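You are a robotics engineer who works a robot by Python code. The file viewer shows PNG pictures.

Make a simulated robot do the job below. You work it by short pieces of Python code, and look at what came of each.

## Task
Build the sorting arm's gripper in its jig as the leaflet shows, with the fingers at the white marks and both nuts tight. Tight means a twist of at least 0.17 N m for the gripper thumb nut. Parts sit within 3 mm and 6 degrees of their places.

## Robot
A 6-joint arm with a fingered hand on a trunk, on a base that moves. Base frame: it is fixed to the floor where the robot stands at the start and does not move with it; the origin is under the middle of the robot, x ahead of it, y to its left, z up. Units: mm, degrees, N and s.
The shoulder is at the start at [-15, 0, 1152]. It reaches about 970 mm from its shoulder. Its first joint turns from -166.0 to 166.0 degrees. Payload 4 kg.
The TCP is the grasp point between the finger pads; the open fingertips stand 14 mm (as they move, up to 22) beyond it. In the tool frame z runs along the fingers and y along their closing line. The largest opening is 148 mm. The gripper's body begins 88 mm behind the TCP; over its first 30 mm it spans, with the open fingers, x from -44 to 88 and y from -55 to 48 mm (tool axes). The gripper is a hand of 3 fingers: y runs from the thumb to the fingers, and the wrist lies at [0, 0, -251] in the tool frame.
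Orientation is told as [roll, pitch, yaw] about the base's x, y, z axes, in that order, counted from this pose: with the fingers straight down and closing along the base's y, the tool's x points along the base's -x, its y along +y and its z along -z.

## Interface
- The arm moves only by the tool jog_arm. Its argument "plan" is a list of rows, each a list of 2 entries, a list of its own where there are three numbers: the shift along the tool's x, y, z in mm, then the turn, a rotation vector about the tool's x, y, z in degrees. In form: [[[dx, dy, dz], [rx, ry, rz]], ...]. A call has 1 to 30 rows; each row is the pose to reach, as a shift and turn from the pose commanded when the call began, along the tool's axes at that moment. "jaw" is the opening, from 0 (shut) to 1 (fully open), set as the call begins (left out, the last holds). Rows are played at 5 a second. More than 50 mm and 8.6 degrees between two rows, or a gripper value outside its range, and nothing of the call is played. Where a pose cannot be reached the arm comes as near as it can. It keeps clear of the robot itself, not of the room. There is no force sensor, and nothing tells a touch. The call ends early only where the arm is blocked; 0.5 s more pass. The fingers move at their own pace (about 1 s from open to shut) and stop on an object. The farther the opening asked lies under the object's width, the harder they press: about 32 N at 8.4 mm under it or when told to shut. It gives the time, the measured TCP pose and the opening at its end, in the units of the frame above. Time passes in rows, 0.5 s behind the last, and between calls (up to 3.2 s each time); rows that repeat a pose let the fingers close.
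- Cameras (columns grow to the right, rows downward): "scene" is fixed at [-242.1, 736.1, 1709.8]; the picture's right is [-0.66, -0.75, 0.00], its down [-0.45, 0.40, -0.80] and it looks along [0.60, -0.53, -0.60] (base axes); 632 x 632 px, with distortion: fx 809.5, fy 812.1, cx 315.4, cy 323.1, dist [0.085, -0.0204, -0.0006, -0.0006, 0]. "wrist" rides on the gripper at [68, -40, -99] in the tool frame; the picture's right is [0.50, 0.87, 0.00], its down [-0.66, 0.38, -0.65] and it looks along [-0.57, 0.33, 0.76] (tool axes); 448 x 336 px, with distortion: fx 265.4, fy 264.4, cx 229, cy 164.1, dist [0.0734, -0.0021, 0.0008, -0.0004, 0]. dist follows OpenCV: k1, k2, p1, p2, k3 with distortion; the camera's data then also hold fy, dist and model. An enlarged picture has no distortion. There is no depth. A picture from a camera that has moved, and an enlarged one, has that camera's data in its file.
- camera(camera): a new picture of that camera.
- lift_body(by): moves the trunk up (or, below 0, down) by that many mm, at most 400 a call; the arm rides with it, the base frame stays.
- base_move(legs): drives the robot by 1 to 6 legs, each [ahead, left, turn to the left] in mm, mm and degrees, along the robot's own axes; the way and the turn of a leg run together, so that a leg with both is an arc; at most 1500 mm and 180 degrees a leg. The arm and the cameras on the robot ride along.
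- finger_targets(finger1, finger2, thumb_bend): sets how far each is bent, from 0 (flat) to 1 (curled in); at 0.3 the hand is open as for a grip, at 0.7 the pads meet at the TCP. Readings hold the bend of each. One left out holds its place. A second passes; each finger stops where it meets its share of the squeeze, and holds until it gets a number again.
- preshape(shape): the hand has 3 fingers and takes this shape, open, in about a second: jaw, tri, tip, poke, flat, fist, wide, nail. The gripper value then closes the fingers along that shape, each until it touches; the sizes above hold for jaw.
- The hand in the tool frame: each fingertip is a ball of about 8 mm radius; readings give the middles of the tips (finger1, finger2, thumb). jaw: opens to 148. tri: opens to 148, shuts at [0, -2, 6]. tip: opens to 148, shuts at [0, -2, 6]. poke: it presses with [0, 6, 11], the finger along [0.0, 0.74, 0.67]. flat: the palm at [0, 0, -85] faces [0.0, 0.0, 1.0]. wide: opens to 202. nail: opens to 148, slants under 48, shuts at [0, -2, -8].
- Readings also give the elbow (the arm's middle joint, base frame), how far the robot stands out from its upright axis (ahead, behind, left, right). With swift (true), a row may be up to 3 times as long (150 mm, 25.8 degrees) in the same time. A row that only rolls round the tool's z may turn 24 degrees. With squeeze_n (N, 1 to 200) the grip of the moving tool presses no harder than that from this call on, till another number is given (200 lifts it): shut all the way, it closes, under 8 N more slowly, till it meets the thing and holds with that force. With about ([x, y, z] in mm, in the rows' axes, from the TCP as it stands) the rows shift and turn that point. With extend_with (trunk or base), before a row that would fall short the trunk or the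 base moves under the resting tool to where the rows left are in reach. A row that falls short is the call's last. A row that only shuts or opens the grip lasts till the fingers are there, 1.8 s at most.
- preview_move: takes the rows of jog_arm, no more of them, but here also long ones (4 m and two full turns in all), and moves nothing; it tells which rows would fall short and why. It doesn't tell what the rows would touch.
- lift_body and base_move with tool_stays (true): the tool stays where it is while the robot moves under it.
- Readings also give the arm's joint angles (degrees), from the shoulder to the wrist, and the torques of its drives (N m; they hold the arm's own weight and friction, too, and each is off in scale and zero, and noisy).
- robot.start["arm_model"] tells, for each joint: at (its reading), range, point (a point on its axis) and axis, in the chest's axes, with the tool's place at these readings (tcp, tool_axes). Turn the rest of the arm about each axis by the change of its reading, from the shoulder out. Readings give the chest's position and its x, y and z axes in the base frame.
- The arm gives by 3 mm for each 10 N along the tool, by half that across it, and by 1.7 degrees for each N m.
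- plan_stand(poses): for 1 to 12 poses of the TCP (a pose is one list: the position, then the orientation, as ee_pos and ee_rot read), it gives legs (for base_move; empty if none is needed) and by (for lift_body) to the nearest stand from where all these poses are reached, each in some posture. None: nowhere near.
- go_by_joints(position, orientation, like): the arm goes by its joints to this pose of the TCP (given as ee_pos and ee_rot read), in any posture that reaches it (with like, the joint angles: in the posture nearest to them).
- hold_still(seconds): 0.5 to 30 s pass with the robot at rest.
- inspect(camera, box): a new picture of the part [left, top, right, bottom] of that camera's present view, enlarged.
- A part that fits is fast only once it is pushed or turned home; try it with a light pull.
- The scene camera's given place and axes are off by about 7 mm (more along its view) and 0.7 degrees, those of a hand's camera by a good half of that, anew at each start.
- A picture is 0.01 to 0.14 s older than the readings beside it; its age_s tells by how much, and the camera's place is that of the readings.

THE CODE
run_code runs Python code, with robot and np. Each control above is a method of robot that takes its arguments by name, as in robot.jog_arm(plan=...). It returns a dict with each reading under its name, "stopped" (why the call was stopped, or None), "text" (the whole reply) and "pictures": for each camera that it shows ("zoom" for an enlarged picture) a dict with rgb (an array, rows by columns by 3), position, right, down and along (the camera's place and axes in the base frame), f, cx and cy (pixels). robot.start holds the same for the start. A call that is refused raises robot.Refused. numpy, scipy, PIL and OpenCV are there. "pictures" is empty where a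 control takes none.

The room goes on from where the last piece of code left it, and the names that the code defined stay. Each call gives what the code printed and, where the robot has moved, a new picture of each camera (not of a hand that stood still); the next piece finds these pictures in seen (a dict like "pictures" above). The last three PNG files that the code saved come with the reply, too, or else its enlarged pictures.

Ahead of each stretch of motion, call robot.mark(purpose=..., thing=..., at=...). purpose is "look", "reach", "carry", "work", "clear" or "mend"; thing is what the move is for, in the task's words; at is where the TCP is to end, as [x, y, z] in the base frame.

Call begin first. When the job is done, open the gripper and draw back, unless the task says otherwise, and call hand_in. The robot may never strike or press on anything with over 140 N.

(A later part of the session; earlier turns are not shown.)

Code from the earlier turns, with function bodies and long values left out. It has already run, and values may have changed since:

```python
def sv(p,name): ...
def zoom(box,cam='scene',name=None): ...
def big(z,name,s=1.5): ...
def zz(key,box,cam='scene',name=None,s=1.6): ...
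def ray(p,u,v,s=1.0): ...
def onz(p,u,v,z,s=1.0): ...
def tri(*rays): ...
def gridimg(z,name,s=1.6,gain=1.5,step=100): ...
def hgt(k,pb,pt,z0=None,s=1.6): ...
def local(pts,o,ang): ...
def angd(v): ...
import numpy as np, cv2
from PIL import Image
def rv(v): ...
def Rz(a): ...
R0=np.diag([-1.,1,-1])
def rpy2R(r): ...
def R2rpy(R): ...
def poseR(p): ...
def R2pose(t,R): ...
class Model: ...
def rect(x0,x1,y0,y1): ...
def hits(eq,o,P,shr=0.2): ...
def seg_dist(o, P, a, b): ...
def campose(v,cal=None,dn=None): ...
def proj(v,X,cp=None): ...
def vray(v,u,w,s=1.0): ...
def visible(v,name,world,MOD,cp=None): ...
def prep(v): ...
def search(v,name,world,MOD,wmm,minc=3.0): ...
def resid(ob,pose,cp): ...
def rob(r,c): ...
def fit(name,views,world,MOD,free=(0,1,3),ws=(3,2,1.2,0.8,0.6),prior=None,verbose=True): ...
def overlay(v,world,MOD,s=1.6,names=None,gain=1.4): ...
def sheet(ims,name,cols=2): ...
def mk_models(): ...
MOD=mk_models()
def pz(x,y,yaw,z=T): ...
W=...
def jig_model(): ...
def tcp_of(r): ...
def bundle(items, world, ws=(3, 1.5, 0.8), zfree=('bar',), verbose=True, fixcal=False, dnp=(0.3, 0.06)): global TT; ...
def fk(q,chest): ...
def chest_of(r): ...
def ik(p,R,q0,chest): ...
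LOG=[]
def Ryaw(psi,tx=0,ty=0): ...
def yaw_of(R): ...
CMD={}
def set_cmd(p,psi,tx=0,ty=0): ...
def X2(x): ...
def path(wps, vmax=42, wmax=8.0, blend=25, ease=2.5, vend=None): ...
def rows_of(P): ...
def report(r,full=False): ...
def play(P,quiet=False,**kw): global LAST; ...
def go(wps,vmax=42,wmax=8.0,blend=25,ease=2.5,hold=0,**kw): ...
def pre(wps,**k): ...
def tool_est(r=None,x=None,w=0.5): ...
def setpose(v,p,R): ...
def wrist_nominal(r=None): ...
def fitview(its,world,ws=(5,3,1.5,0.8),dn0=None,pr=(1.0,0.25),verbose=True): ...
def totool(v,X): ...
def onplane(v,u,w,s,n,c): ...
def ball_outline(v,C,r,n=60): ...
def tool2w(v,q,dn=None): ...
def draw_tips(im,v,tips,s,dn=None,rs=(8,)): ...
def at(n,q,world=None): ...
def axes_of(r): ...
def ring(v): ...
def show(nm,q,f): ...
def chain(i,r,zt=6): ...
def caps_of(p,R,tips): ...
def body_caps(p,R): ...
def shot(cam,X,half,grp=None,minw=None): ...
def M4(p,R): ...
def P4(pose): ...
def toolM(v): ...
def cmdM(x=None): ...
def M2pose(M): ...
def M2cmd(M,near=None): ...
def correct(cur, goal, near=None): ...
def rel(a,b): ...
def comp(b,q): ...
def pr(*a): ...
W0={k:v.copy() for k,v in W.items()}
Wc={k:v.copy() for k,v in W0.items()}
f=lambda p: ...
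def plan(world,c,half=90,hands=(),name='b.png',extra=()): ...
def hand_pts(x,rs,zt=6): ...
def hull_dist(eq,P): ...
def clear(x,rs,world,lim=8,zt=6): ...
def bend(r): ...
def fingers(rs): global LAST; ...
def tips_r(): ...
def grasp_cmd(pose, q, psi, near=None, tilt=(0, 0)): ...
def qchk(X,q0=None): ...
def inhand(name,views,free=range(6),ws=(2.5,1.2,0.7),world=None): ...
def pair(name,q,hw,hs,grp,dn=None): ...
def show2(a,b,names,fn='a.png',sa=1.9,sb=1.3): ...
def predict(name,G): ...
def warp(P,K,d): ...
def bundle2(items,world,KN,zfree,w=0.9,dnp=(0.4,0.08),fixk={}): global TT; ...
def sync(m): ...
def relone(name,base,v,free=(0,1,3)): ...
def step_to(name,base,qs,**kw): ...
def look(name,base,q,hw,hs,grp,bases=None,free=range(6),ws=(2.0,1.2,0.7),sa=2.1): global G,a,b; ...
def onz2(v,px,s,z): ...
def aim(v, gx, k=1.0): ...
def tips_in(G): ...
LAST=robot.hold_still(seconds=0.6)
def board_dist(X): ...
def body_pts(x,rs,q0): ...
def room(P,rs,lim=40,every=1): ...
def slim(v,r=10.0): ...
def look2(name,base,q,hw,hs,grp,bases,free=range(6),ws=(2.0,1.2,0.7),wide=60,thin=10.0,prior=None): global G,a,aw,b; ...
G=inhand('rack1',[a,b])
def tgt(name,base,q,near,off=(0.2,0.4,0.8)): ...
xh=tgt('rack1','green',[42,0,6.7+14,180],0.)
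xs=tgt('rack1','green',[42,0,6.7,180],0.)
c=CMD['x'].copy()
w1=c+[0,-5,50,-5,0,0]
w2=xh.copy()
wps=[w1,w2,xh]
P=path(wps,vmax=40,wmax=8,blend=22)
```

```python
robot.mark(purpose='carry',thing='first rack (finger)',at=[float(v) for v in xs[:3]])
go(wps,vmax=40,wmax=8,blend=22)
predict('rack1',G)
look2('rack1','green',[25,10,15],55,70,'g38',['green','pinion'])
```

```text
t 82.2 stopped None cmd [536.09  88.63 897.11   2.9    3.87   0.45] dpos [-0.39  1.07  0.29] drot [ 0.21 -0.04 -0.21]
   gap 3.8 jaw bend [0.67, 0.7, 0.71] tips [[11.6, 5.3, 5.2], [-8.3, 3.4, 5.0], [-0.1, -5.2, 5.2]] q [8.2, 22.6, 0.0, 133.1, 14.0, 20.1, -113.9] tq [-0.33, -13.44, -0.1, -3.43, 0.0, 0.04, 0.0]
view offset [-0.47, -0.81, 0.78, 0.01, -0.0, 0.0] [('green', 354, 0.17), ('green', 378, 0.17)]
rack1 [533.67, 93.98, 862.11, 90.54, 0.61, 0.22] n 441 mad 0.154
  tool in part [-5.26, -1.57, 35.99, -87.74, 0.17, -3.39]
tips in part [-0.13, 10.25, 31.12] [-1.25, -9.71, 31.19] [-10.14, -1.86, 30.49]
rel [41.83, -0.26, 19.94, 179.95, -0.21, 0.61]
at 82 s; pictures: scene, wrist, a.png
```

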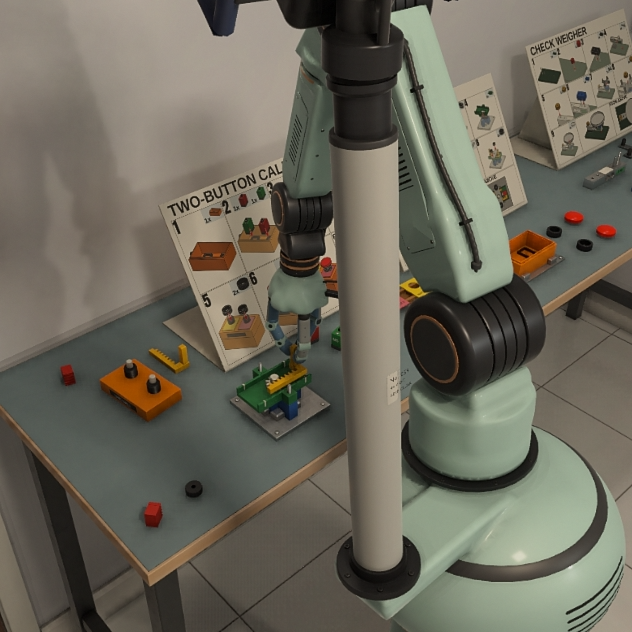

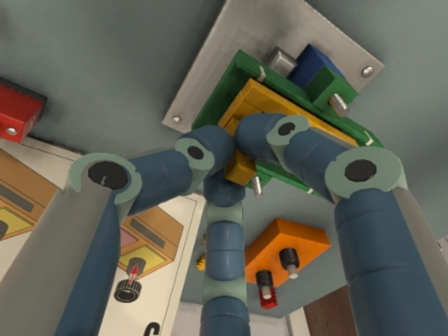

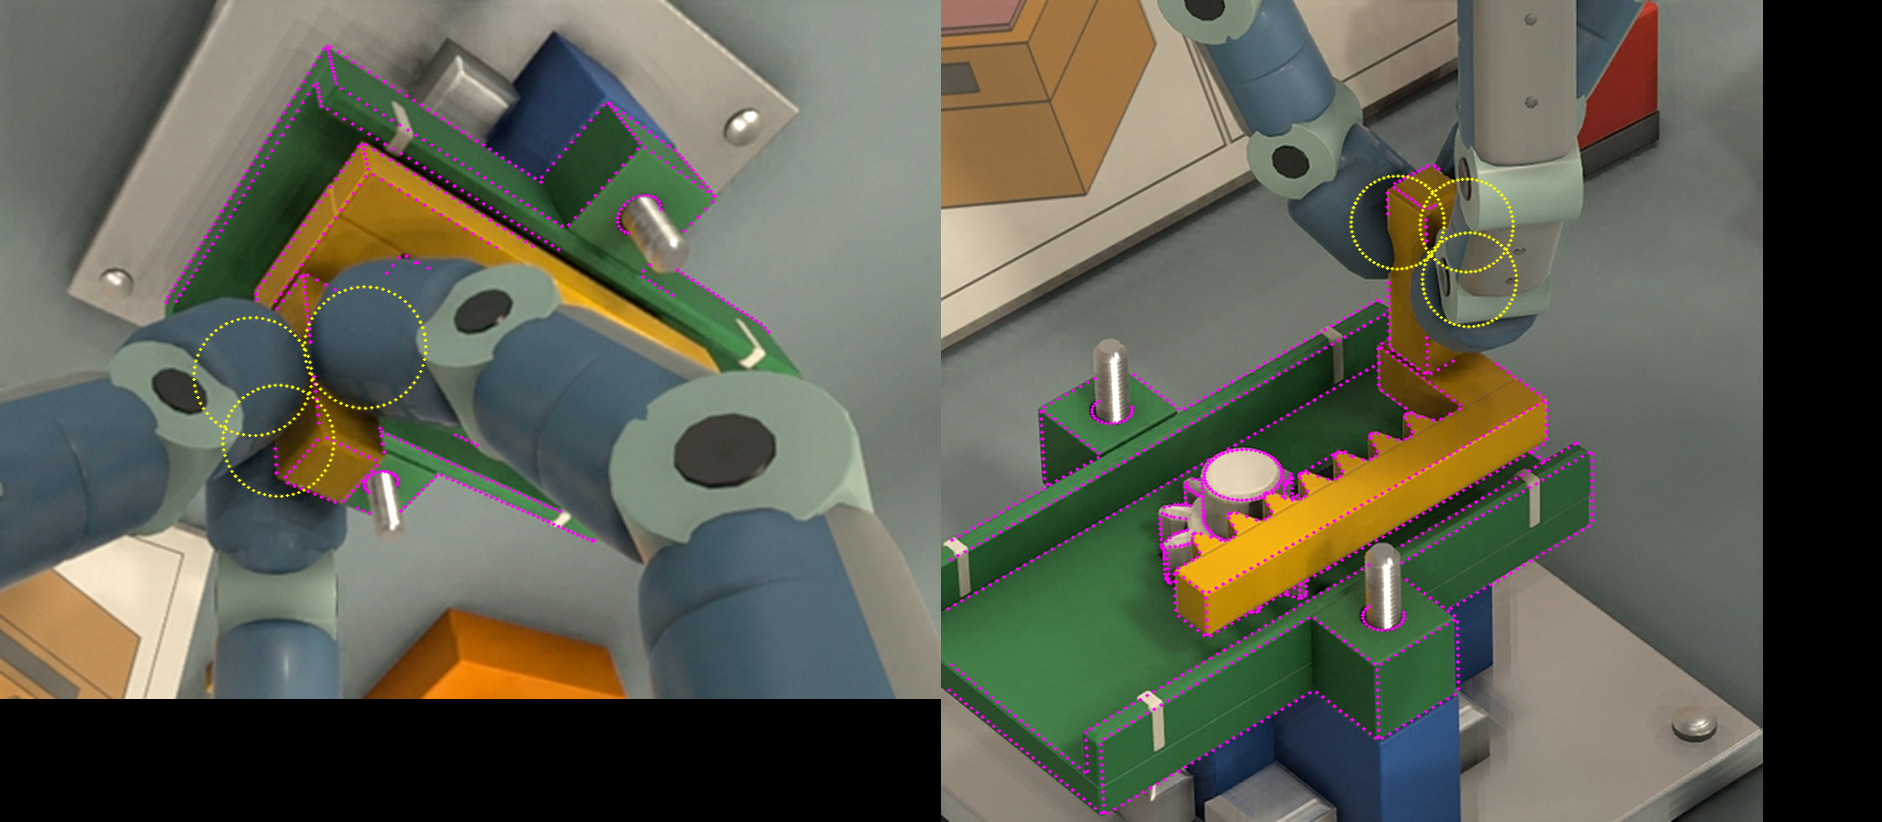

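```python
step_to('rack1','green',[[42,0.05,17.8,180],[42,0.05,13.5,180]],vmax=3)
look2('rack1','green',[25,10,15],55,70,'g39',['green','pinion'])
```

```text
t 83.0 stopped None cmd [536.28  88.84 890.74   2.95   3.27   0.24] dpos [-1.28 -0.44  1.16] drot [ 0.01  0.23 -0.16]
   gap 3.9 jaw bend [0.67, 0.7, 0.71] tips [[11.6, 5.3, 5.2], [-8.3, 3.4, 5.0], [-0.1, -5.2, 5.2]] q [7.6, 23.5, 0.0, 133.1, 12.4, 18.9, -111.9] tq [0.07, -13.81, -0.04, -3.59, 0.11, 0.07, -0.02]
view offset [0.1, -0.03, 0.69, 0.03, -0.01, -0.05] [('green', 360, 0.17), ('green', 385, 0.17), ('pinion', 3, 0.01)]
rack1 [534.22, 93.72, 856.21, 90.62, -0.07, -0.18] n 386 mad 0.135
  tool in part [-5.18, -1.57, 35.78, -87.8, 0.48, -3.37]
tips in part [-0.04, 10.26, 30.98] [-1.18, -9.7, 30.94] [-10.06, -1.83, 30.29]
rel [42.11, 0.29, 14.04, -179.97, 0.18, -0.07]
at 83 s; pictures: scene, wrist, a.png
```

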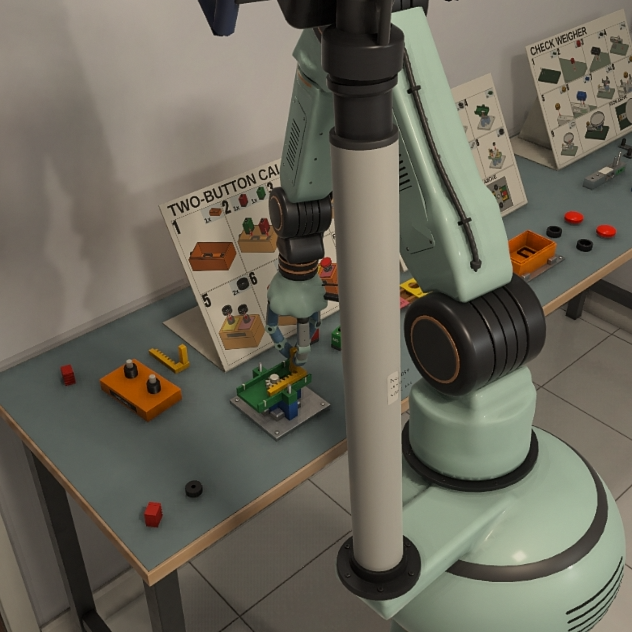

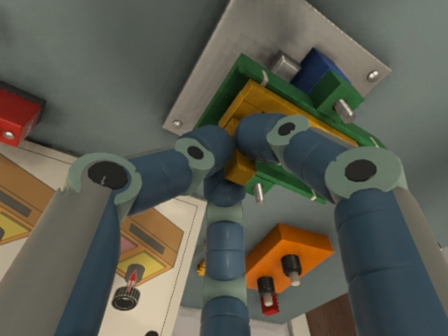

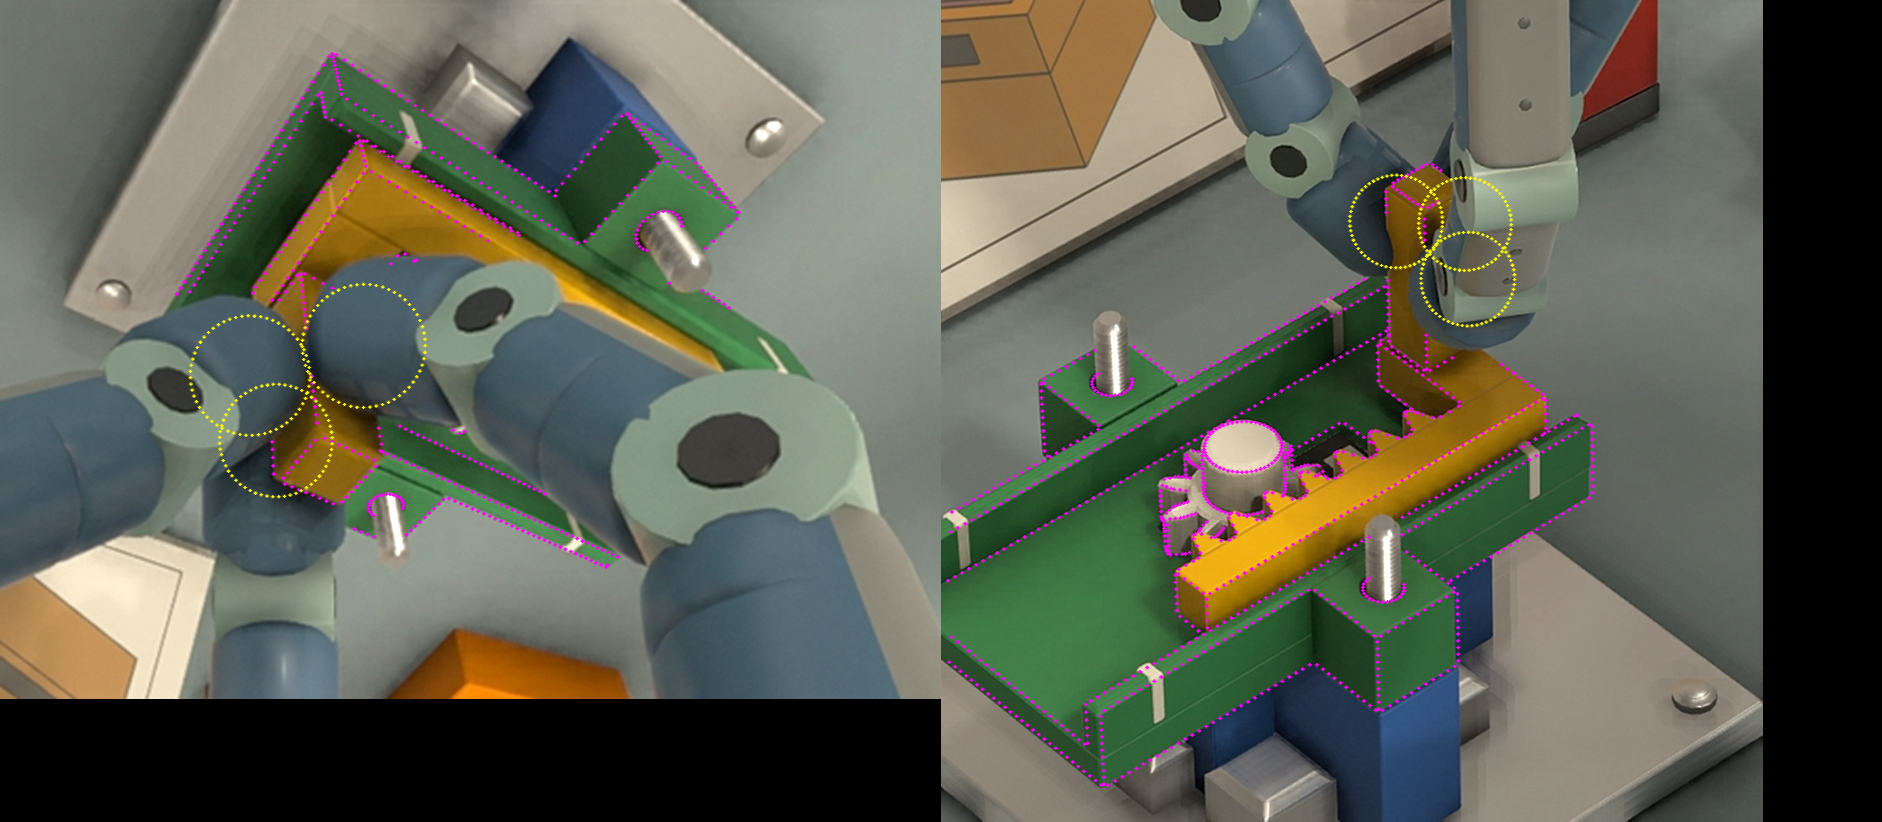

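```python
step_to('rack1','green',[[42,0.1,10,180],[42,0.1,6.2,180]],vmax=4)
look2('rack1','green',[25,10,15],55,70,'g40',['green','pinion'])
```

```text
t 83.9 stopped None cmd [536.2   88.9  882.89   2.92   3.33   0.41] dpos [-0.6  -0.    0.81] drot [-0.05 -0.04 -0.22]
   gap 3.9 jaw bend [0.67, 0.7, 0.71] tips [[11.6, 5.3, 5.2], [-8.3, 3.4, 5.0], [-0.1, -5.2, 5.2]] q [7.6, 24.8, 0.0, 133.1, 13.3, 17.7, -112.8] tq [0.32, -13.19, -0.13, -3.37, 0.13, 0.16, -0.05]
view offset [0.34, 0.05, 0.98, 0.02, -0.04, -0.0] [('green', 363, 0.16), ('pinion', 30, 0.21), ('green', 377, 0.17), ('pinion', 44, 0.17)]
rack1 [534.43, 94.23, 848.86, 90.49, 0.37, 0.11] n 343 mad 0.098
  tool in part [-5.07, -1.7, 35.46, -87.68, 0.21, -2.96]
tips in part [0.02, 10.12, 30.56] [-1.08, -9.84, 30.63] [-9.99, -1.99, 30.0]
rel [41.59, 0.5, 6.68, 179.9, -0.11, 0.37]
at 84 s; pictures: scene, wrist, a.png
```

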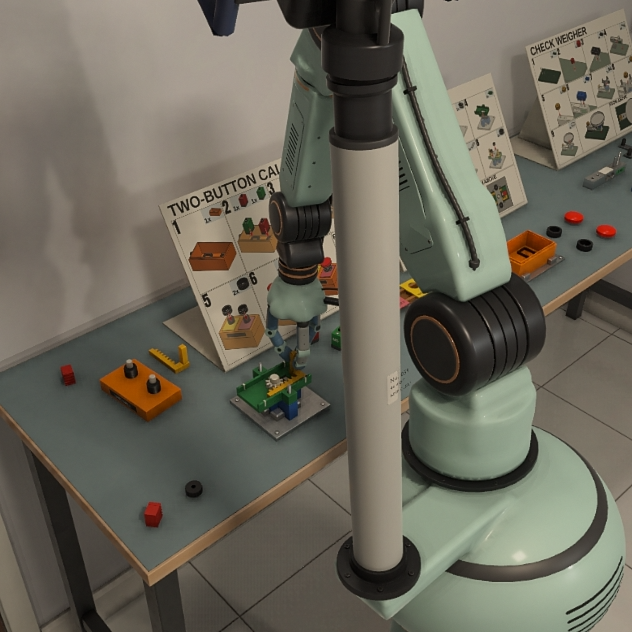

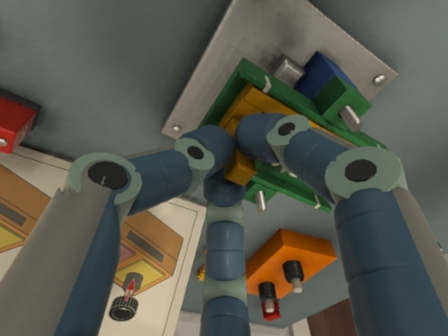

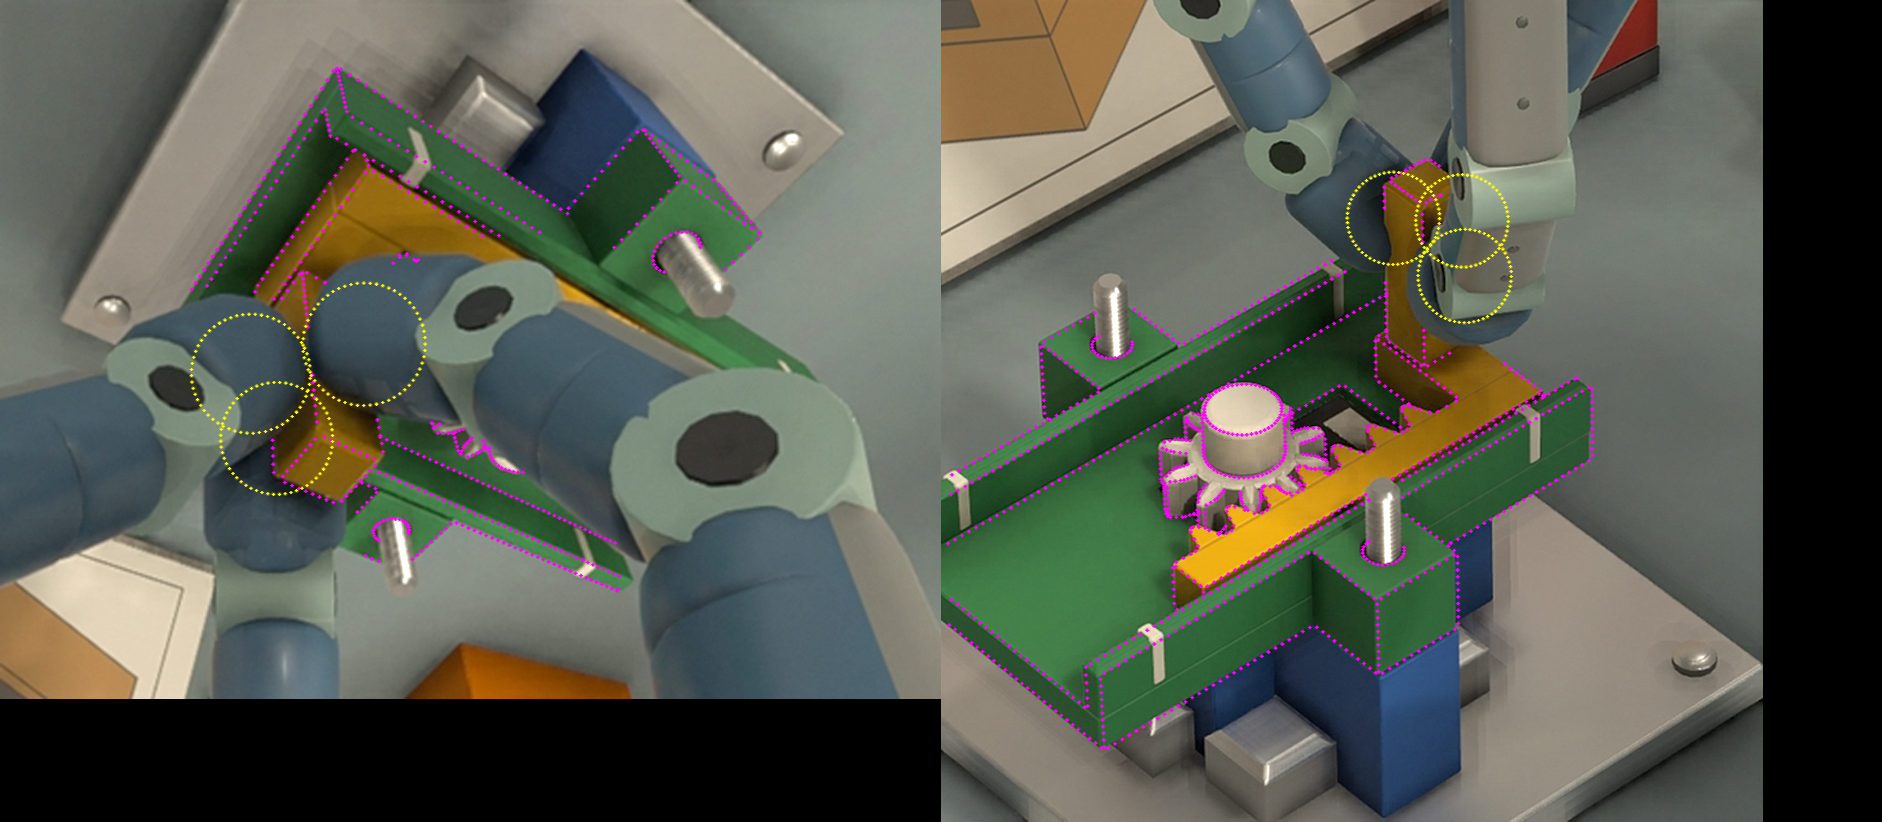

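```python
for l in LOG[-8:]: print(str(l)[:300])
for tilt in (-8,-11):
    xg=grasp_cmd(Wc['rack2'],[-4,0,36],-90,near=-87,tilt=(tilt,0)); pr('grasp',xg)
    room([xg],[22,22,22],lim=45); room([xg],[11,11,6],lim=45)
    pr(clear(xg,[22,22,22],Wc,12))
```

```text
(array([533.6, 136.5, 868.1,  59.7,  -0.4,   0.5]), {'stopped': None, 'text': "clock: 73.0\nee_pos: [533.8, 136.0, 872.4]\nee_rot: [0.3, 0.7, 59.8]\nfinger_gap: 12.0\nshape: jaw\nbend: [0.67, 0.69, 0.67]\nfingertips: [[12.1, 5.8, 5.4], [-10.7, 5.6, 4.5], [-0.2, -11.7, 4.2]]\njoint angles: [-2.6, 26.
(array([532.6, 138.5, 904. ,  61.7,   0. ,   0. ]), {'stopped': None, 'text': "clock: 74.7\nee_pos: [533.2, 140.0, 905.4]\nee_rot: [0.2, -0.1, 61.8]\nfinger_gap: 31.4\nshape: jaw\nbend: [0.62, 0.62, 0.61]\nfingertips: [[20.6, 11.8, 4.7], [-21.0, 11.4, 5.8], [0.0, -22.8, 6.2]]\njoint angles: [-2.6, 2
(array([499. , 253.8, 838.3,  72.1,   0. ,   0. ]), {'stopped': None, 'text': "clock: 76.4\nee_pos: [498.0, 254.1, 837.8]\nee_rot: [0.1, 0.0, 71.9]\nfinger_gap: 31.4\nshape: jaw\nbend: [0.62, 0.62, 0.61]\nfingertips: [[20.6, 11.8, 4.7], [-21.0, 11.4, 5.8], [0.0, -22.8, 6.2]]\njoint angles: [-22.5, 3
(array([499. , 253.8, 838.3,  72.1,   0. ,   0. ]), {'stopped': None, 'text': "clock: 78.3\nee_pos: [498.1, 254.0, 838.2]\nee_rot: [0.1, 0.0, 71.9]\nfinger_gap: 4.5\nshape: jaw\nbend: [0.67, 0.7, 0.71]\nfingertips: [[11.9, 7.1, 4.8], [-8.3, 3.4, 5.0], [-0.6, -6.2, 4.1]]\njoint angles: [-22.5, 32.1, 
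(array([499. , 253.8, 864.3,  72.1,   0. ,   0. ]), {'stopped': None, 'text': "clock: 79.5\nee_pos: [499.4, 254.4, 865.4]\nee_rot: [0.0, 0.0, 71.9]\nfinger_gap: 4.9\nshape: jaw\nbend: [0.67, 0.7, 0.7]\nfingertips: [[11.6, 5.3, 5.2], [-8.3, 3.4, 5.0], [-0.6, -6.2, 4.1]]\njoint angles: [-22.6, 27.4, 0
(array([536.1,  88.6, 897.1,   2.9,   3.9,   0.5]), {'stopped': None, 'text': "clock: 82.2\nee_pos: [535.7, 89.7, 897.4]\nee_rot: [4.1, 0.2, 2.7]\nfinger_gap: 3.8\nshape: jaw\nbend: [0.67, 0.7, 0.71]\nfingertips: [[11.6, 5.3, 5.2], [-8.3, 3.4, 5.0], [-0.1, -5.2, 5.2]]\njoint angles: [8.2, 22.6, 0.0,
(array([536.3,  88.8, 890.7,   3. ,   3.3,   0.2]), {'stopped': None, 'text': "clock: 83.0\nee_pos: [535.0, 88.4, 891.9]\nee_rot: [3.3, 0.3, 2.8]\nfinger_gap: 3.9\nshape: jaw\nbend: [0.67, 0.7, 0.71]\nfingertips: [[11.6, 5.3, 5.2], [-8.3, 3.4, 5.0], [-0.1, -5.2, 5.2]]\njoint angles: [7.6, 23.5, 0.0,
(array([536.2,  88.9, 882.9,   2.9,   3.3,   0.4]), {'stopped': None, 'text': "clock: 83.9\nee_pos: [535.6, 88.9, 883.7]\nee_rot: [3.3, 0.2, 2.7]\nfinger_gap: 3.9\nshape: jaw\nbend: [0.67, 0.7, 0.71]\nfingertips: [[11.6, 5.3, 5.2], [-8.3, 3.4, 5.0], [-0.1, -5.2, 5.2]]\njoint angles: [7.6, 24.8, 0.0,
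grasp [715.02, 187.47, 836.95, -86.67, -7.99, -0.46]
[715.0, 187.0, 837.0, -87.0, -8.0, -0.0] [-11.0, 46.0, 95.0, -16.0, 35.0, 20.0] {'palm/b': 7, 'flange/b': 31, 'f1/b': 8, 'f2/b': 31}
[715.0, 187.0, 837.0, -87.0, -8.0, -0.0] [-11.0, 46.0, 95.0, -16.0, 35.0, 20.0] {'palm/b': 7, 'flange/b': 31, 'f1/b': 8, 'f2/b': 31}
[715.0, 187.0, 837.0, -87.0, -8.0, -0.0] [-11.0, 46.0, 95.0, -16.0, 35.0, 20.0] {'palm/b': 7, 'flange/b': 31, 'f1/b': 9, 'f2/b': 32}
[715.0, 187.0, 837.0, -87.0, -8.0, -0.0] [-11.0, 46.0, 95.0, -16.0, 35.0, 20.0] {'palm/b': 7, 'flange/b': 31, 'f1/b': 9, 'f2/b': 32}
[('f1', {'rack2': 5.2}), ('f2', {'rack2': 6.8}), ('th', {})]
grasp [715.02, 187.47, 836.95, -86.67, -10.98, -0.64]
[715.0, 187.0, 837.0, -87.0, -11.0, -1.0] [-12.0, 47.0, 95.0, -21.0, 36.0, 26.0] {'palm/b': 12, 'flange/b': 38, 'f1/b': 11, 'f2/b': 32}
[715.0, 187.0, 837.0, -87.0, -11.0, -1.0] [-12.0, 47.0, 95.0, -21.0, 36.0, 26.0] {'palm/b': 12, 'flange/b': 38, 'f1/b': 11, 'f2/b': 32}
[715.0, 187.0, 837.0, -87.0, -11.0, -1.0] [-12.0, 47.0, 95.0, -21.0, 36.0, 26.0] {'palm/b': 12, 'flange/b': 38, 'f1/b': 13, 'f2/b': 33}
[715.0, 187.0, 837.0, -87.0, -11.0, -1.0] [-12.0, 47.0, 95.0, -21.0, 36.0, 26.0] {'palm/b': 12, 'flange/b': 38, 'f1/b': 13, 'f2/b': 33}
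[('f1', {'rack2': 4.7}), ('f2', {'rack2': 7.0}), ('th', {})]
at 84 s; pictures: none, as the robot has not moved
```

```python
pr(W0['rack1'], W.get('rack1'))
pr('grasp1 in part',M2pose(np.linalg.inv(P4(W0['rack1']))@M4(*X2(np.array([499.,253.8,838.3,72.1,0,0])))@M4([0,0,0],R0)))
xg=grasp_cmd(Wc['rack2'],[-3.5,0,36],-89,near=-87,tilt=(-11.5,0))
p,R=X2(xg); xhov=xg.copy(); xhov[:3]=p-R[:,2]*30
c=CMD['x'].copy()
w1=c+[0,0,36,0,0,0]
w2=np.array([640,185,925,-55,-8,0.]); w3=xg.copy(); w3[:3]=p-R[:,2]*62
wps=[w1,w2,w3,xhov]
P=path(wps,vmax=42,wmax=8,blend=22); print(len(P))
room(P,[22,22,22],lim=45)
for x in P: print(np.round(x).tolist(),clear(x,[22,22,22],Wc,12))
```

```text
[495.29, 255.14, 800.99, 162.13, 0.0, 0.0] [495.03, 254.18, 802.27, 162.21, 0.0, 0.0]
grasp1 in part [-3.95, 0.14, 37.31, -90.03, 0.0, 0.0]
15
[536.0, 89.0, 896.0, 3.0, 3.0, 0.0] [8.0, 23.0, 133.0, 12.0, 19.0, -112.0] {}
[542.0, 94.0, 917.0, -0.0, 3.0, 0.0] [6.0, 20.0, 132.0, 8.0, 23.0, -104.0] {}
[556.0, 107.0, 920.0, -8.0, 1.0, 0.0] [3.0, 20.0, 130.0, 4.0, 24.0, -89.0] {}
[569.0, 119.0, 921.0, -15.0, -0.0, 0.0] [0.0, 21.0, 128.0, -0.0, 25.0, -74.0] {}
[582.0, 132.0, 922.0, -23.0, -2.0, 0.0] [-2.0, 23.0, 125.0, -4.0, 27.0, -61.0] {}
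[596.0, 144.0, 922.0, -30.0, -3.0, 0.0] [-5.0, 24.0, 123.0, -8.0, 29.0, -48.0] {}
[609.0, 156.0, 923.0, -38.0, -5.0, 0.0] [-7.0, 25.0, 120.0, -10.0, 31.0, -36.0] {}
[623.0, 169.0, 924.0, -45.0, -6.0, 0.0] [-10.0, 27.0, 116.0, -13.0, 33.0, -24.0] {}
[637.0, 180.0, 924.0, -53.0, -7.0, -0.0] [-11.0, 28.0, 113.0, -15.0, 35.0, -13.0] {}
[653.0, 187.0, 920.0, -60.0, -9.0, -0.0] [-12.0, 31.0, 109.0, -16.0, 37.0, -4.0] {'f1/b': 35}
[672.0, 191.0, 913.0, -68.0, -9.0, -0.0] [-13.0, 34.0, 105.0, -17.0, 39.0, 4.0] {'f1/b': 22}
[690.0, 195.0, 907.0, -76.0, -10.0, -0.0] [-13.0, 36.0, 101.0, -18.0, 40.0, 13.0] {'f1/b': 14}
[709.0, 198.0, 897.0, -83.0, -11.0, -1.0] [-13.0, 39.0, 97.0, -19.0, 42.0, 21.0] {'palm/b': 39, 'f1/b': 9, 'f2/b': 45}
[715.0, 195.0, 876.0, -86.0, -11.0, -1.0] [-13.0, 42.0, 95.0, -20.0, 41.0, 24.0] {'palm/b': 28, 'f1/b': 8, 'f2/b': 39}
[715.0, 193.0, 866.0, -86.0, -11.0, -1.0] [-13.0, 43.0, 95.0, -20.0, 40.0, 25.0] {'palm/b': 24, 'f1/b': 9, 'f2/b': 37}
[715.0, 193.0, 866.0, -86.0, -11.0, -1.0] [-13.0, 43.0, 95.0, -20.0, 40.0, 25.0] {'palm/b': 24, 'f1/b': 9, 'f2/b': 37}
[536.0, 89.0, 896.0, 3.0, 3.0, 0.0] [('f1', {'rack1': 4.9}), ('f2', {'rack1': 7.3}), ('th', {})]
[542.0, 94.0, 917.0, -0.0, 3.0, 0.0] [('f1', {'rack1': 11.5}), ('f2', {}), ('th', {})]
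[556.0, 107.0, 920.0, -8.0, 1.0, 0.0] [('f1', {}), ('f2', {}), ('th', {})]
[569.0, 119.0, 921.0, -15.0, -0.0, 0.0] [('f1', {}), ('f2', {}), ('th', {})]
[582.0, 132.0, 922.0, -23.0, -2.0, 0.0] [('f1', {}), ('f2', {}), ('th', {})]
[596.0, 144.0, 922.0, -30.0, -3.0, 0.0] [('f1', {}), ('f2', {}), ('th', {})]
[609.0, 156.0, 923.0, -38.0, -5.0, 0.0] [('f1', {}), ('f2', {}), ('th', {})]
[623.0, 169.0, 924.0, -45.0, -6.0, 0.0] [('f1', {}), ('f2', {}), ('th', {})]
[637.0, 180.0, 924.0, -53.0, -7.0, -0.0] [('f1', {}), ('f2', {}), ('th', {})]
[653.0, 187.0, 920.0, -60.0, -9.0, -0.0] [('f1', {}), ('f2', {}), ('th', {})]
[672.0, 191.0, 913.0, -68.0, -9.0, -0.0] [('f1', {}), ('f2', {}), ('th', {})]
[690.0, 195.0, 907.0, -76.0, -10.0, -0.0] [('f1', {}), ('f2', {}), ('th', {})]
[709.0, 198.0, 897.0, -83.0, -11.0, -1.0] [('f1', {}), ('f2', {}), ('th', {})]
[715.0, 195.0, 876.0, -86.0, -11.0, -1.0] [('f1', {}), ('f2', {}), ('th', {})]
[715.0, 193.0, 866.0, -86.0, -11.0, -1.0] [('f1', {}), ('f2', {}), ('th', {})]
at 84 s; pictures: none, as the robot has not moved
```

```python
xhov=xg.copy(); xhov[:3]=p-R[:,2]*30+[0,3,0]
w1=c+[0,0,36,0,0,0]
w2=np.array([635,198,922,-55,-8,0.]); w3=xg.copy(); w3[:3]=p-R[:,2]*56+[-4,12,0]
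P=path([w1,w2,w3,xhov],vmax=42,wmax=8,blend=22); print(len(P))
room(P[8:],[22,22,22],lim=30)
robot.mark(purpose='clear',thing='first rack (finger)',at=[float(v) for v in w1[:3]])
play([c.copy()],jaw=0.2)
robot.mark(purpose='reach',thing='second rack (finger)',at=[float(v) for v in xg[:3]])
play(P)
a,b=pair('rack2',[25,10,15],60,70,'g41'); slim(a); slim(b)
w={k:q.copy() for k,q in Wc.items()}
fit('rack2',[a,b],w,MOD,free=(0,1,3),ws=(3,2,1.2,0.7)); pr(Wc['rack2'],w['rack2'])
Wc['rack2']=w['rack2']
show2(a,b,['rack2'])
b1=shot('scene',at('green',[0,0,15],Wc),75); fit('rack1',[b1],Wc,MOD,free=(0,1,3),ws=(1.5,0.7)); pr('rack1 rel',rel(Wc['rack1'],Wc['green']))
Image.fromarray(overlay(b1,Wc,MOD,1.4,['rack1','pinion'])).save('b.png')
```

```text
15
[632.0, 192.0, 921.0, -53.0, -7.0, 0.0] [-13.0, 29.0, 114.0, -15.0, 35.0, -12.0] {}
[648.0, 200.0, 917.0, -60.0, -9.0, -0.0] [-14.0, 31.0, 110.0, -16.0, 37.0, -2.0] {}
[666.0, 203.0, 910.0, -68.0, -9.0, -0.0] [-14.0, 34.0, 106.0, -17.0, 38.0, 6.0] {}
[685.0, 206.0, 902.0, -75.0, -10.0, -0.0] [-14.0, 37.0, 102.0, -18.0, 40.0, 14.0] {'f1/b': 26}
[704.0, 208.0, 893.0, -83.0, -11.0, -1.0] [-15.0, 40.0, 97.0, -19.0, 41.0, 22.0] {'f1/b': 20}
[714.0, 201.0, 875.0, -86.0, -11.0, -1.0] [-14.0, 43.0, 95.0, -20.0, 41.0, 25.0] {'f1/b': 13}
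[715.0, 196.0, 866.0, -86.0, -11.0, -1.0] [-13.0, 44.0, 95.0, -20.0, 40.0, 25.0] {'palm/b': 27, 'f1/b': 12}
[715.0, 196.0, 866.0, -86.0, -11.0, -1.0] [-13.0, 44.0, 95.0, -20.0, 40.0, 25.0] {'palm/b': 27, 'f1/b': 12}
t 85.2 stopped None cmd [536.2   88.9  882.89   2.92   3.33   0.41] dpos [-0.7  -0.    0.71] drot [-0.05 -0.04 -0.22]
   gap 31.8 jaw bend [0.62, 0.62, 0.61] tips [[19.6, 10.7, 6.3], [-20.0, 10.7, 5.3], [0.3, -22.0, 4.9]] q [7.6, 24.8, 0.0, 133.1, 13.3, 17.7, -112.8] tq [0.27, -13.28, 0.07, -3.3, 0.06, 0.13, -0.02]
t 88.7 stopped None cmd [715.17 196.47 866.35 -85.67 -11.48  -0.67] dpos [2.73 0.03 0.85] drot [-0.   -0.   -0.14]
   gap 31.9 jaw bend [0.62, 0.62, 0.61] tips [[19.8, 12.0, 6.0], [-20.0, 10.7, 5.3], [0.3, -22.0, 4.9]] q [-13.1, 43.5, 0.0, 94.5, -19.8, 40.1, 24.7] tq [-0.03, -19.05, 0.02, -5.58, -0.09, 0.13, -0.05]
rack2 [720.01, 187.61, 800.95, 3.28, 0.0, 0.0] n 570 mad 0.274
[719.01, 187.71, 800.95, 3.33, 0.0, 0.0] [720.01, 187.61, 800.95, 3.28, 0.0, 0.0]
rack1 [534.55, 94.71, 848.86, 91.32, 0.37, 0.11] n 285 mad 0.068
rack1 rel [41.11, 0.63, 6.68, -179.27, -0.11, 0.37]
at 89 s; pictures: scene, wrist, a.png, b.png
```

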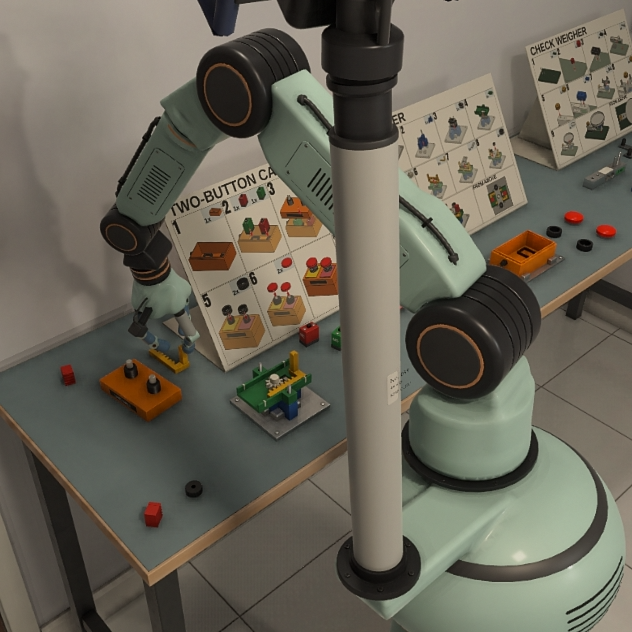

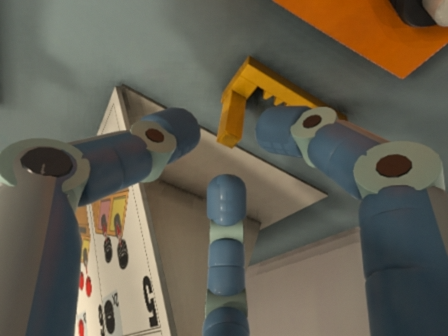

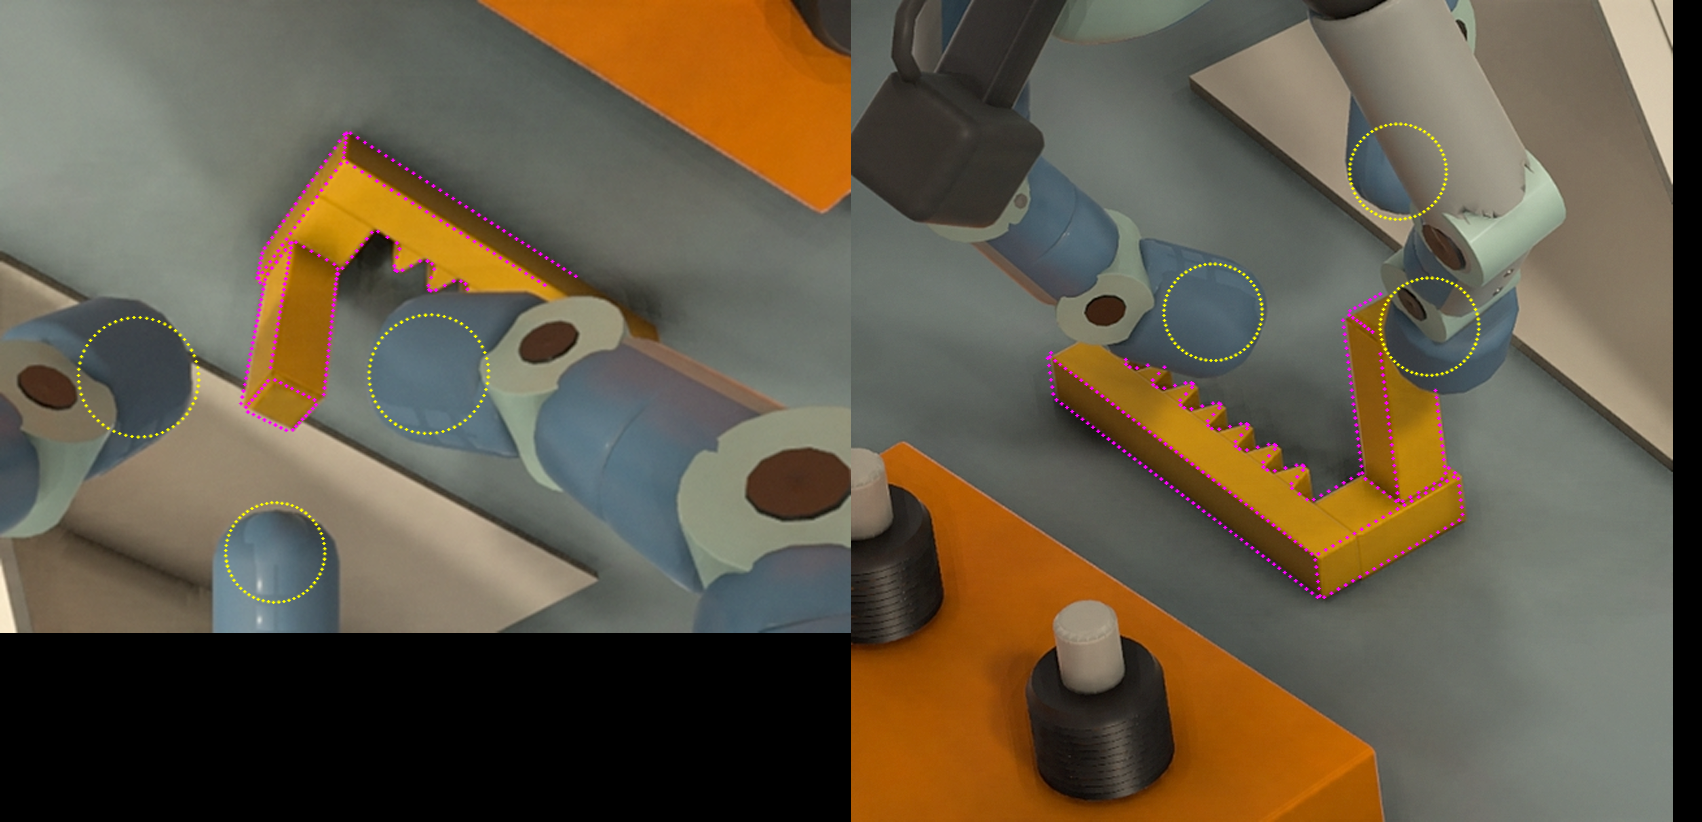

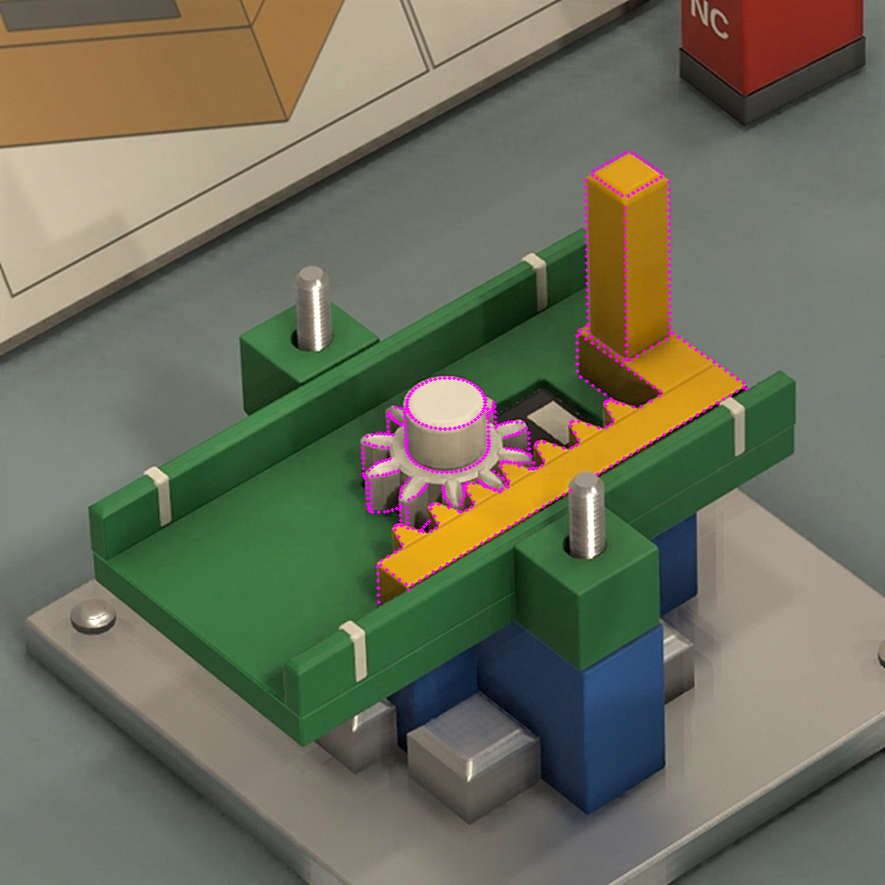

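```python
fit('pinion',[b1],Wc,MOD,free=(0,1,3),ws=(1.0,0.6)); pr('pinion rel',rel(Wc['pinion'],Wc['green']))
fit('rack2',[b],Wc,MOD,free=(0,1,3),ws=(1.5,0.7))
fitview([(a,['rack2'])],Wc,ws=(3,2,1.2,0.7),pr=(1.5,0.1))
pr('true tool',toolM(a)[:3,3],'cmd',CMD['x'],'read',LAST['ee_pos'])
show2(a,b,['rack2'])
# leaflet edge in the wrist and scene pictures
zz=shot('scene',np.array([735,160,935.]),110)
E=np.array([[659,145,801],[807,147,1065.]])
gridimg(zz,'b.png',1.4)
```

```text
pinion [533.53, 136.32, 849.23, 146.45, 0.0, 0.0] n 271 mad 0.147
pinion rel [-0.5, 0.04, 7.05, -124.14, 0.0, 0.0]
rack2 [719.2, 187.58, 800.95, 3.08, 0.0, 0.0] n 311 mad 0.138
view offset [-1.02, -0.0, 0.63, 0.01, 0.01, -0.0] [('rack2', 261, 0.13)]
true tool [715.52, 196.48, 867.41] cmd [715.17, 196.47, 866.35, -85.67, -11.48, -0.67] read [717.9, 196.5, 867.2]
at 89 s; pictures: a.png, b.png
```

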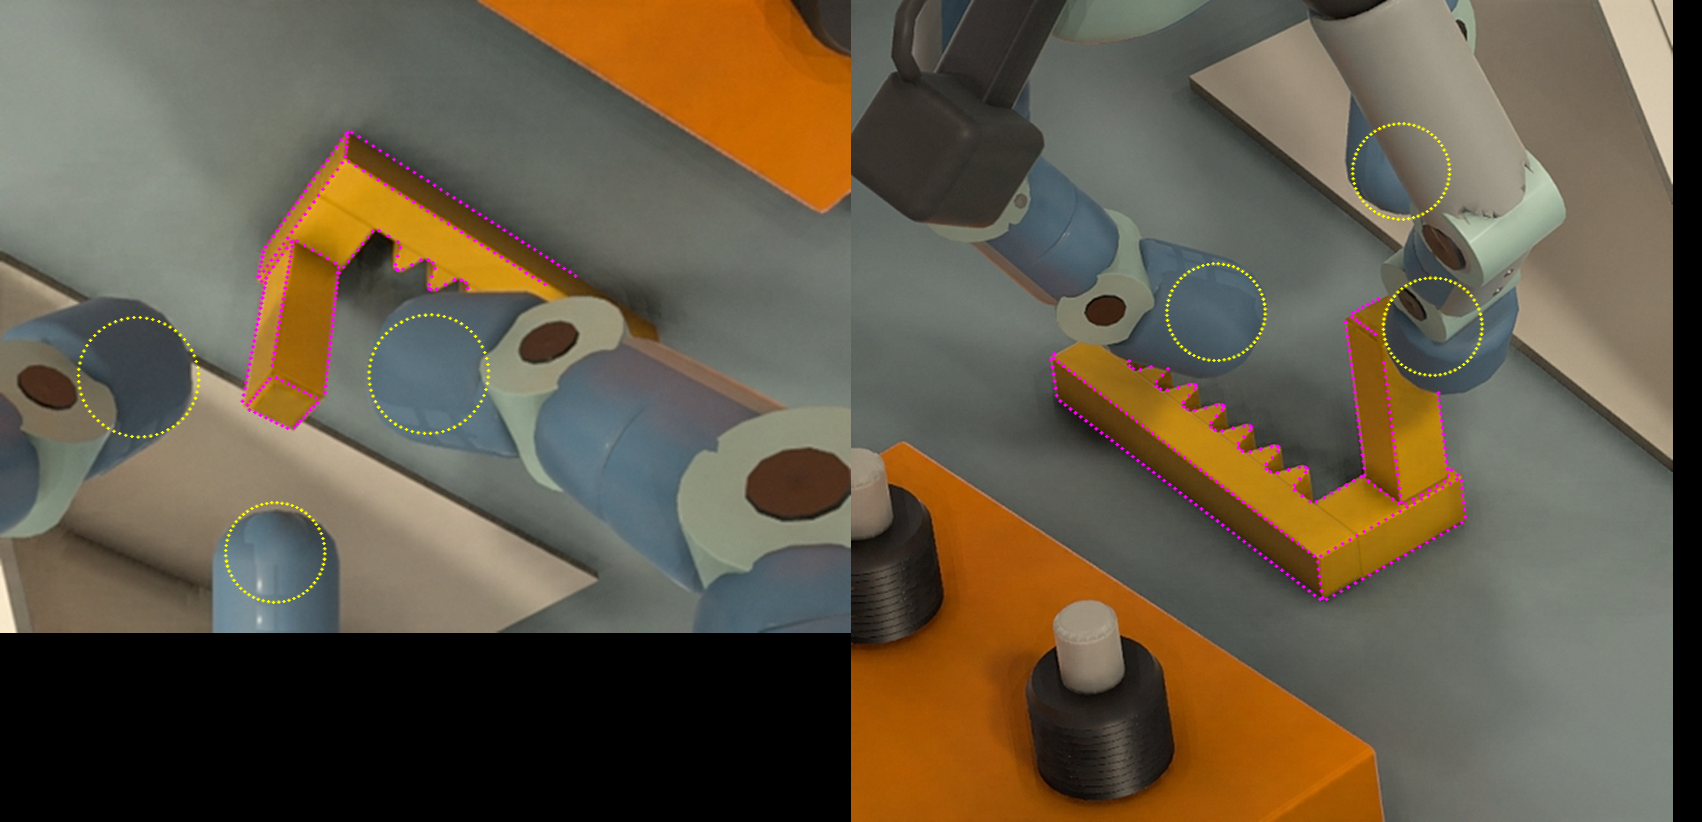

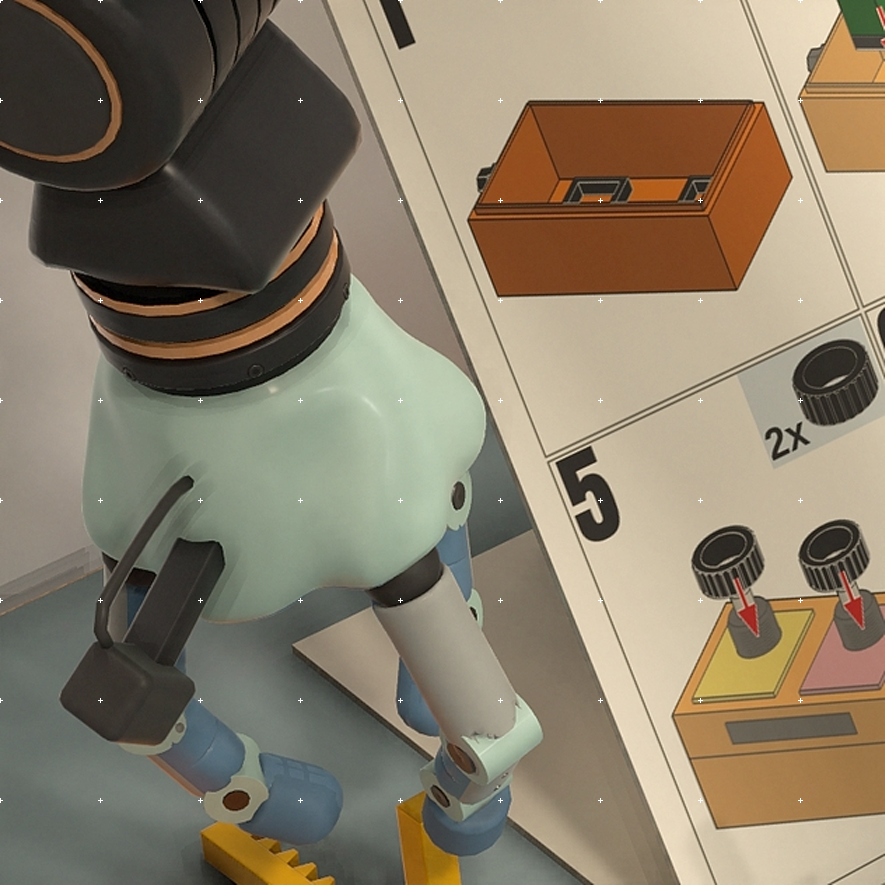

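```python
gx=grasp_cmd(Wc['rack2'],[-3.7,0.6,36.5],-89.5,near=-87,tilt=(-11.5,0)); xg=aim(a,gx); pr(gx,xg)
room([xg],[22,22,22],lim=30)
go([xg],vmax=14,ease=1.5)
play([xg.copy()]*3,jaw=0.0,squeeze_n=14)
Wc['rack2']=Wc['rack2']+0
a,b=pair('rack2',[25,10,15],60,70,'g42'); slim(a); slim(b)
G=inhand('rack2',[a,b]); tips_in(G); show2(a,b,['rack2'])
```

```text
[715.48, 187.98, 837.45, -86.42, -11.48, -0.62] [715.13, 187.97, 836.4, -86.42, -11.48, -0.62]
[715.0, 188.0, 836.0, -86.0, -11.0, -1.0] [-12.0, 47.0, 94.0, -21.0, 37.0, 26.0] {'palm/b': 13, 'f1/b': 13}
[715.0, 188.0, 836.0, -86.0, -11.0, -1.0] [-12.0, 47.0, 94.0, -21.0, 37.0, 26.0] {'palm/b': 13, 'f1/b': 13}
t 89.7 stopped None cmd [715.13 187.97 836.4  -86.42 -11.48  -0.62] dpos [1.47 1.03 1.2 ] drot [-0.   -0.    0.11]
   gap 31.9 jaw bend [0.62, 0.62, 0.61] tips [[19.8, 12.0, 6.0], [-20.0, 10.7, 5.3], [0.3, -22.0, 4.9]] q [-12.2, 46.7, 0.0, 94.3, -21.1, 37.1, 26.0] tq [-0.47, -20.15, -0.13, -4.94, -0.13, 0.07, 0.01]
t 91.9 stopped None cmd [715.13 187.97 836.4  -86.42 -11.48  -0.62] dpos [1.37 1.23 1.7 ] drot [ 0.11 -0.09  0.13]
   gap 6.5 jaw bend [0.69, 0.69, 0.71] tips [[10.8, 4.9, 4.3], [-10.0, 4.8, 5.8], [0.2, -5.2, 4.1]] q [-12.2, 46.7, 0.0, 94.3, -21.1, 37.0, 26.0] tq [-0.24, -19.48, -0.08, -5.21, -0.05, 0.18, 0.03]
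rack2 [722.01, 184.13, 802.37, 5.24, -5.11, -0.75] n 331 mad 0.16
  tool in part [-5.58, 1.84, 35.22, -91.55, -6.29, 0.65]
tips in part [-0.45, 11.97, 29.71] [-1.12, -8.86, 30.51] [-10.82, 1.74, 31.16]
at 92 s; pictures: scene, wrist, a.png
```

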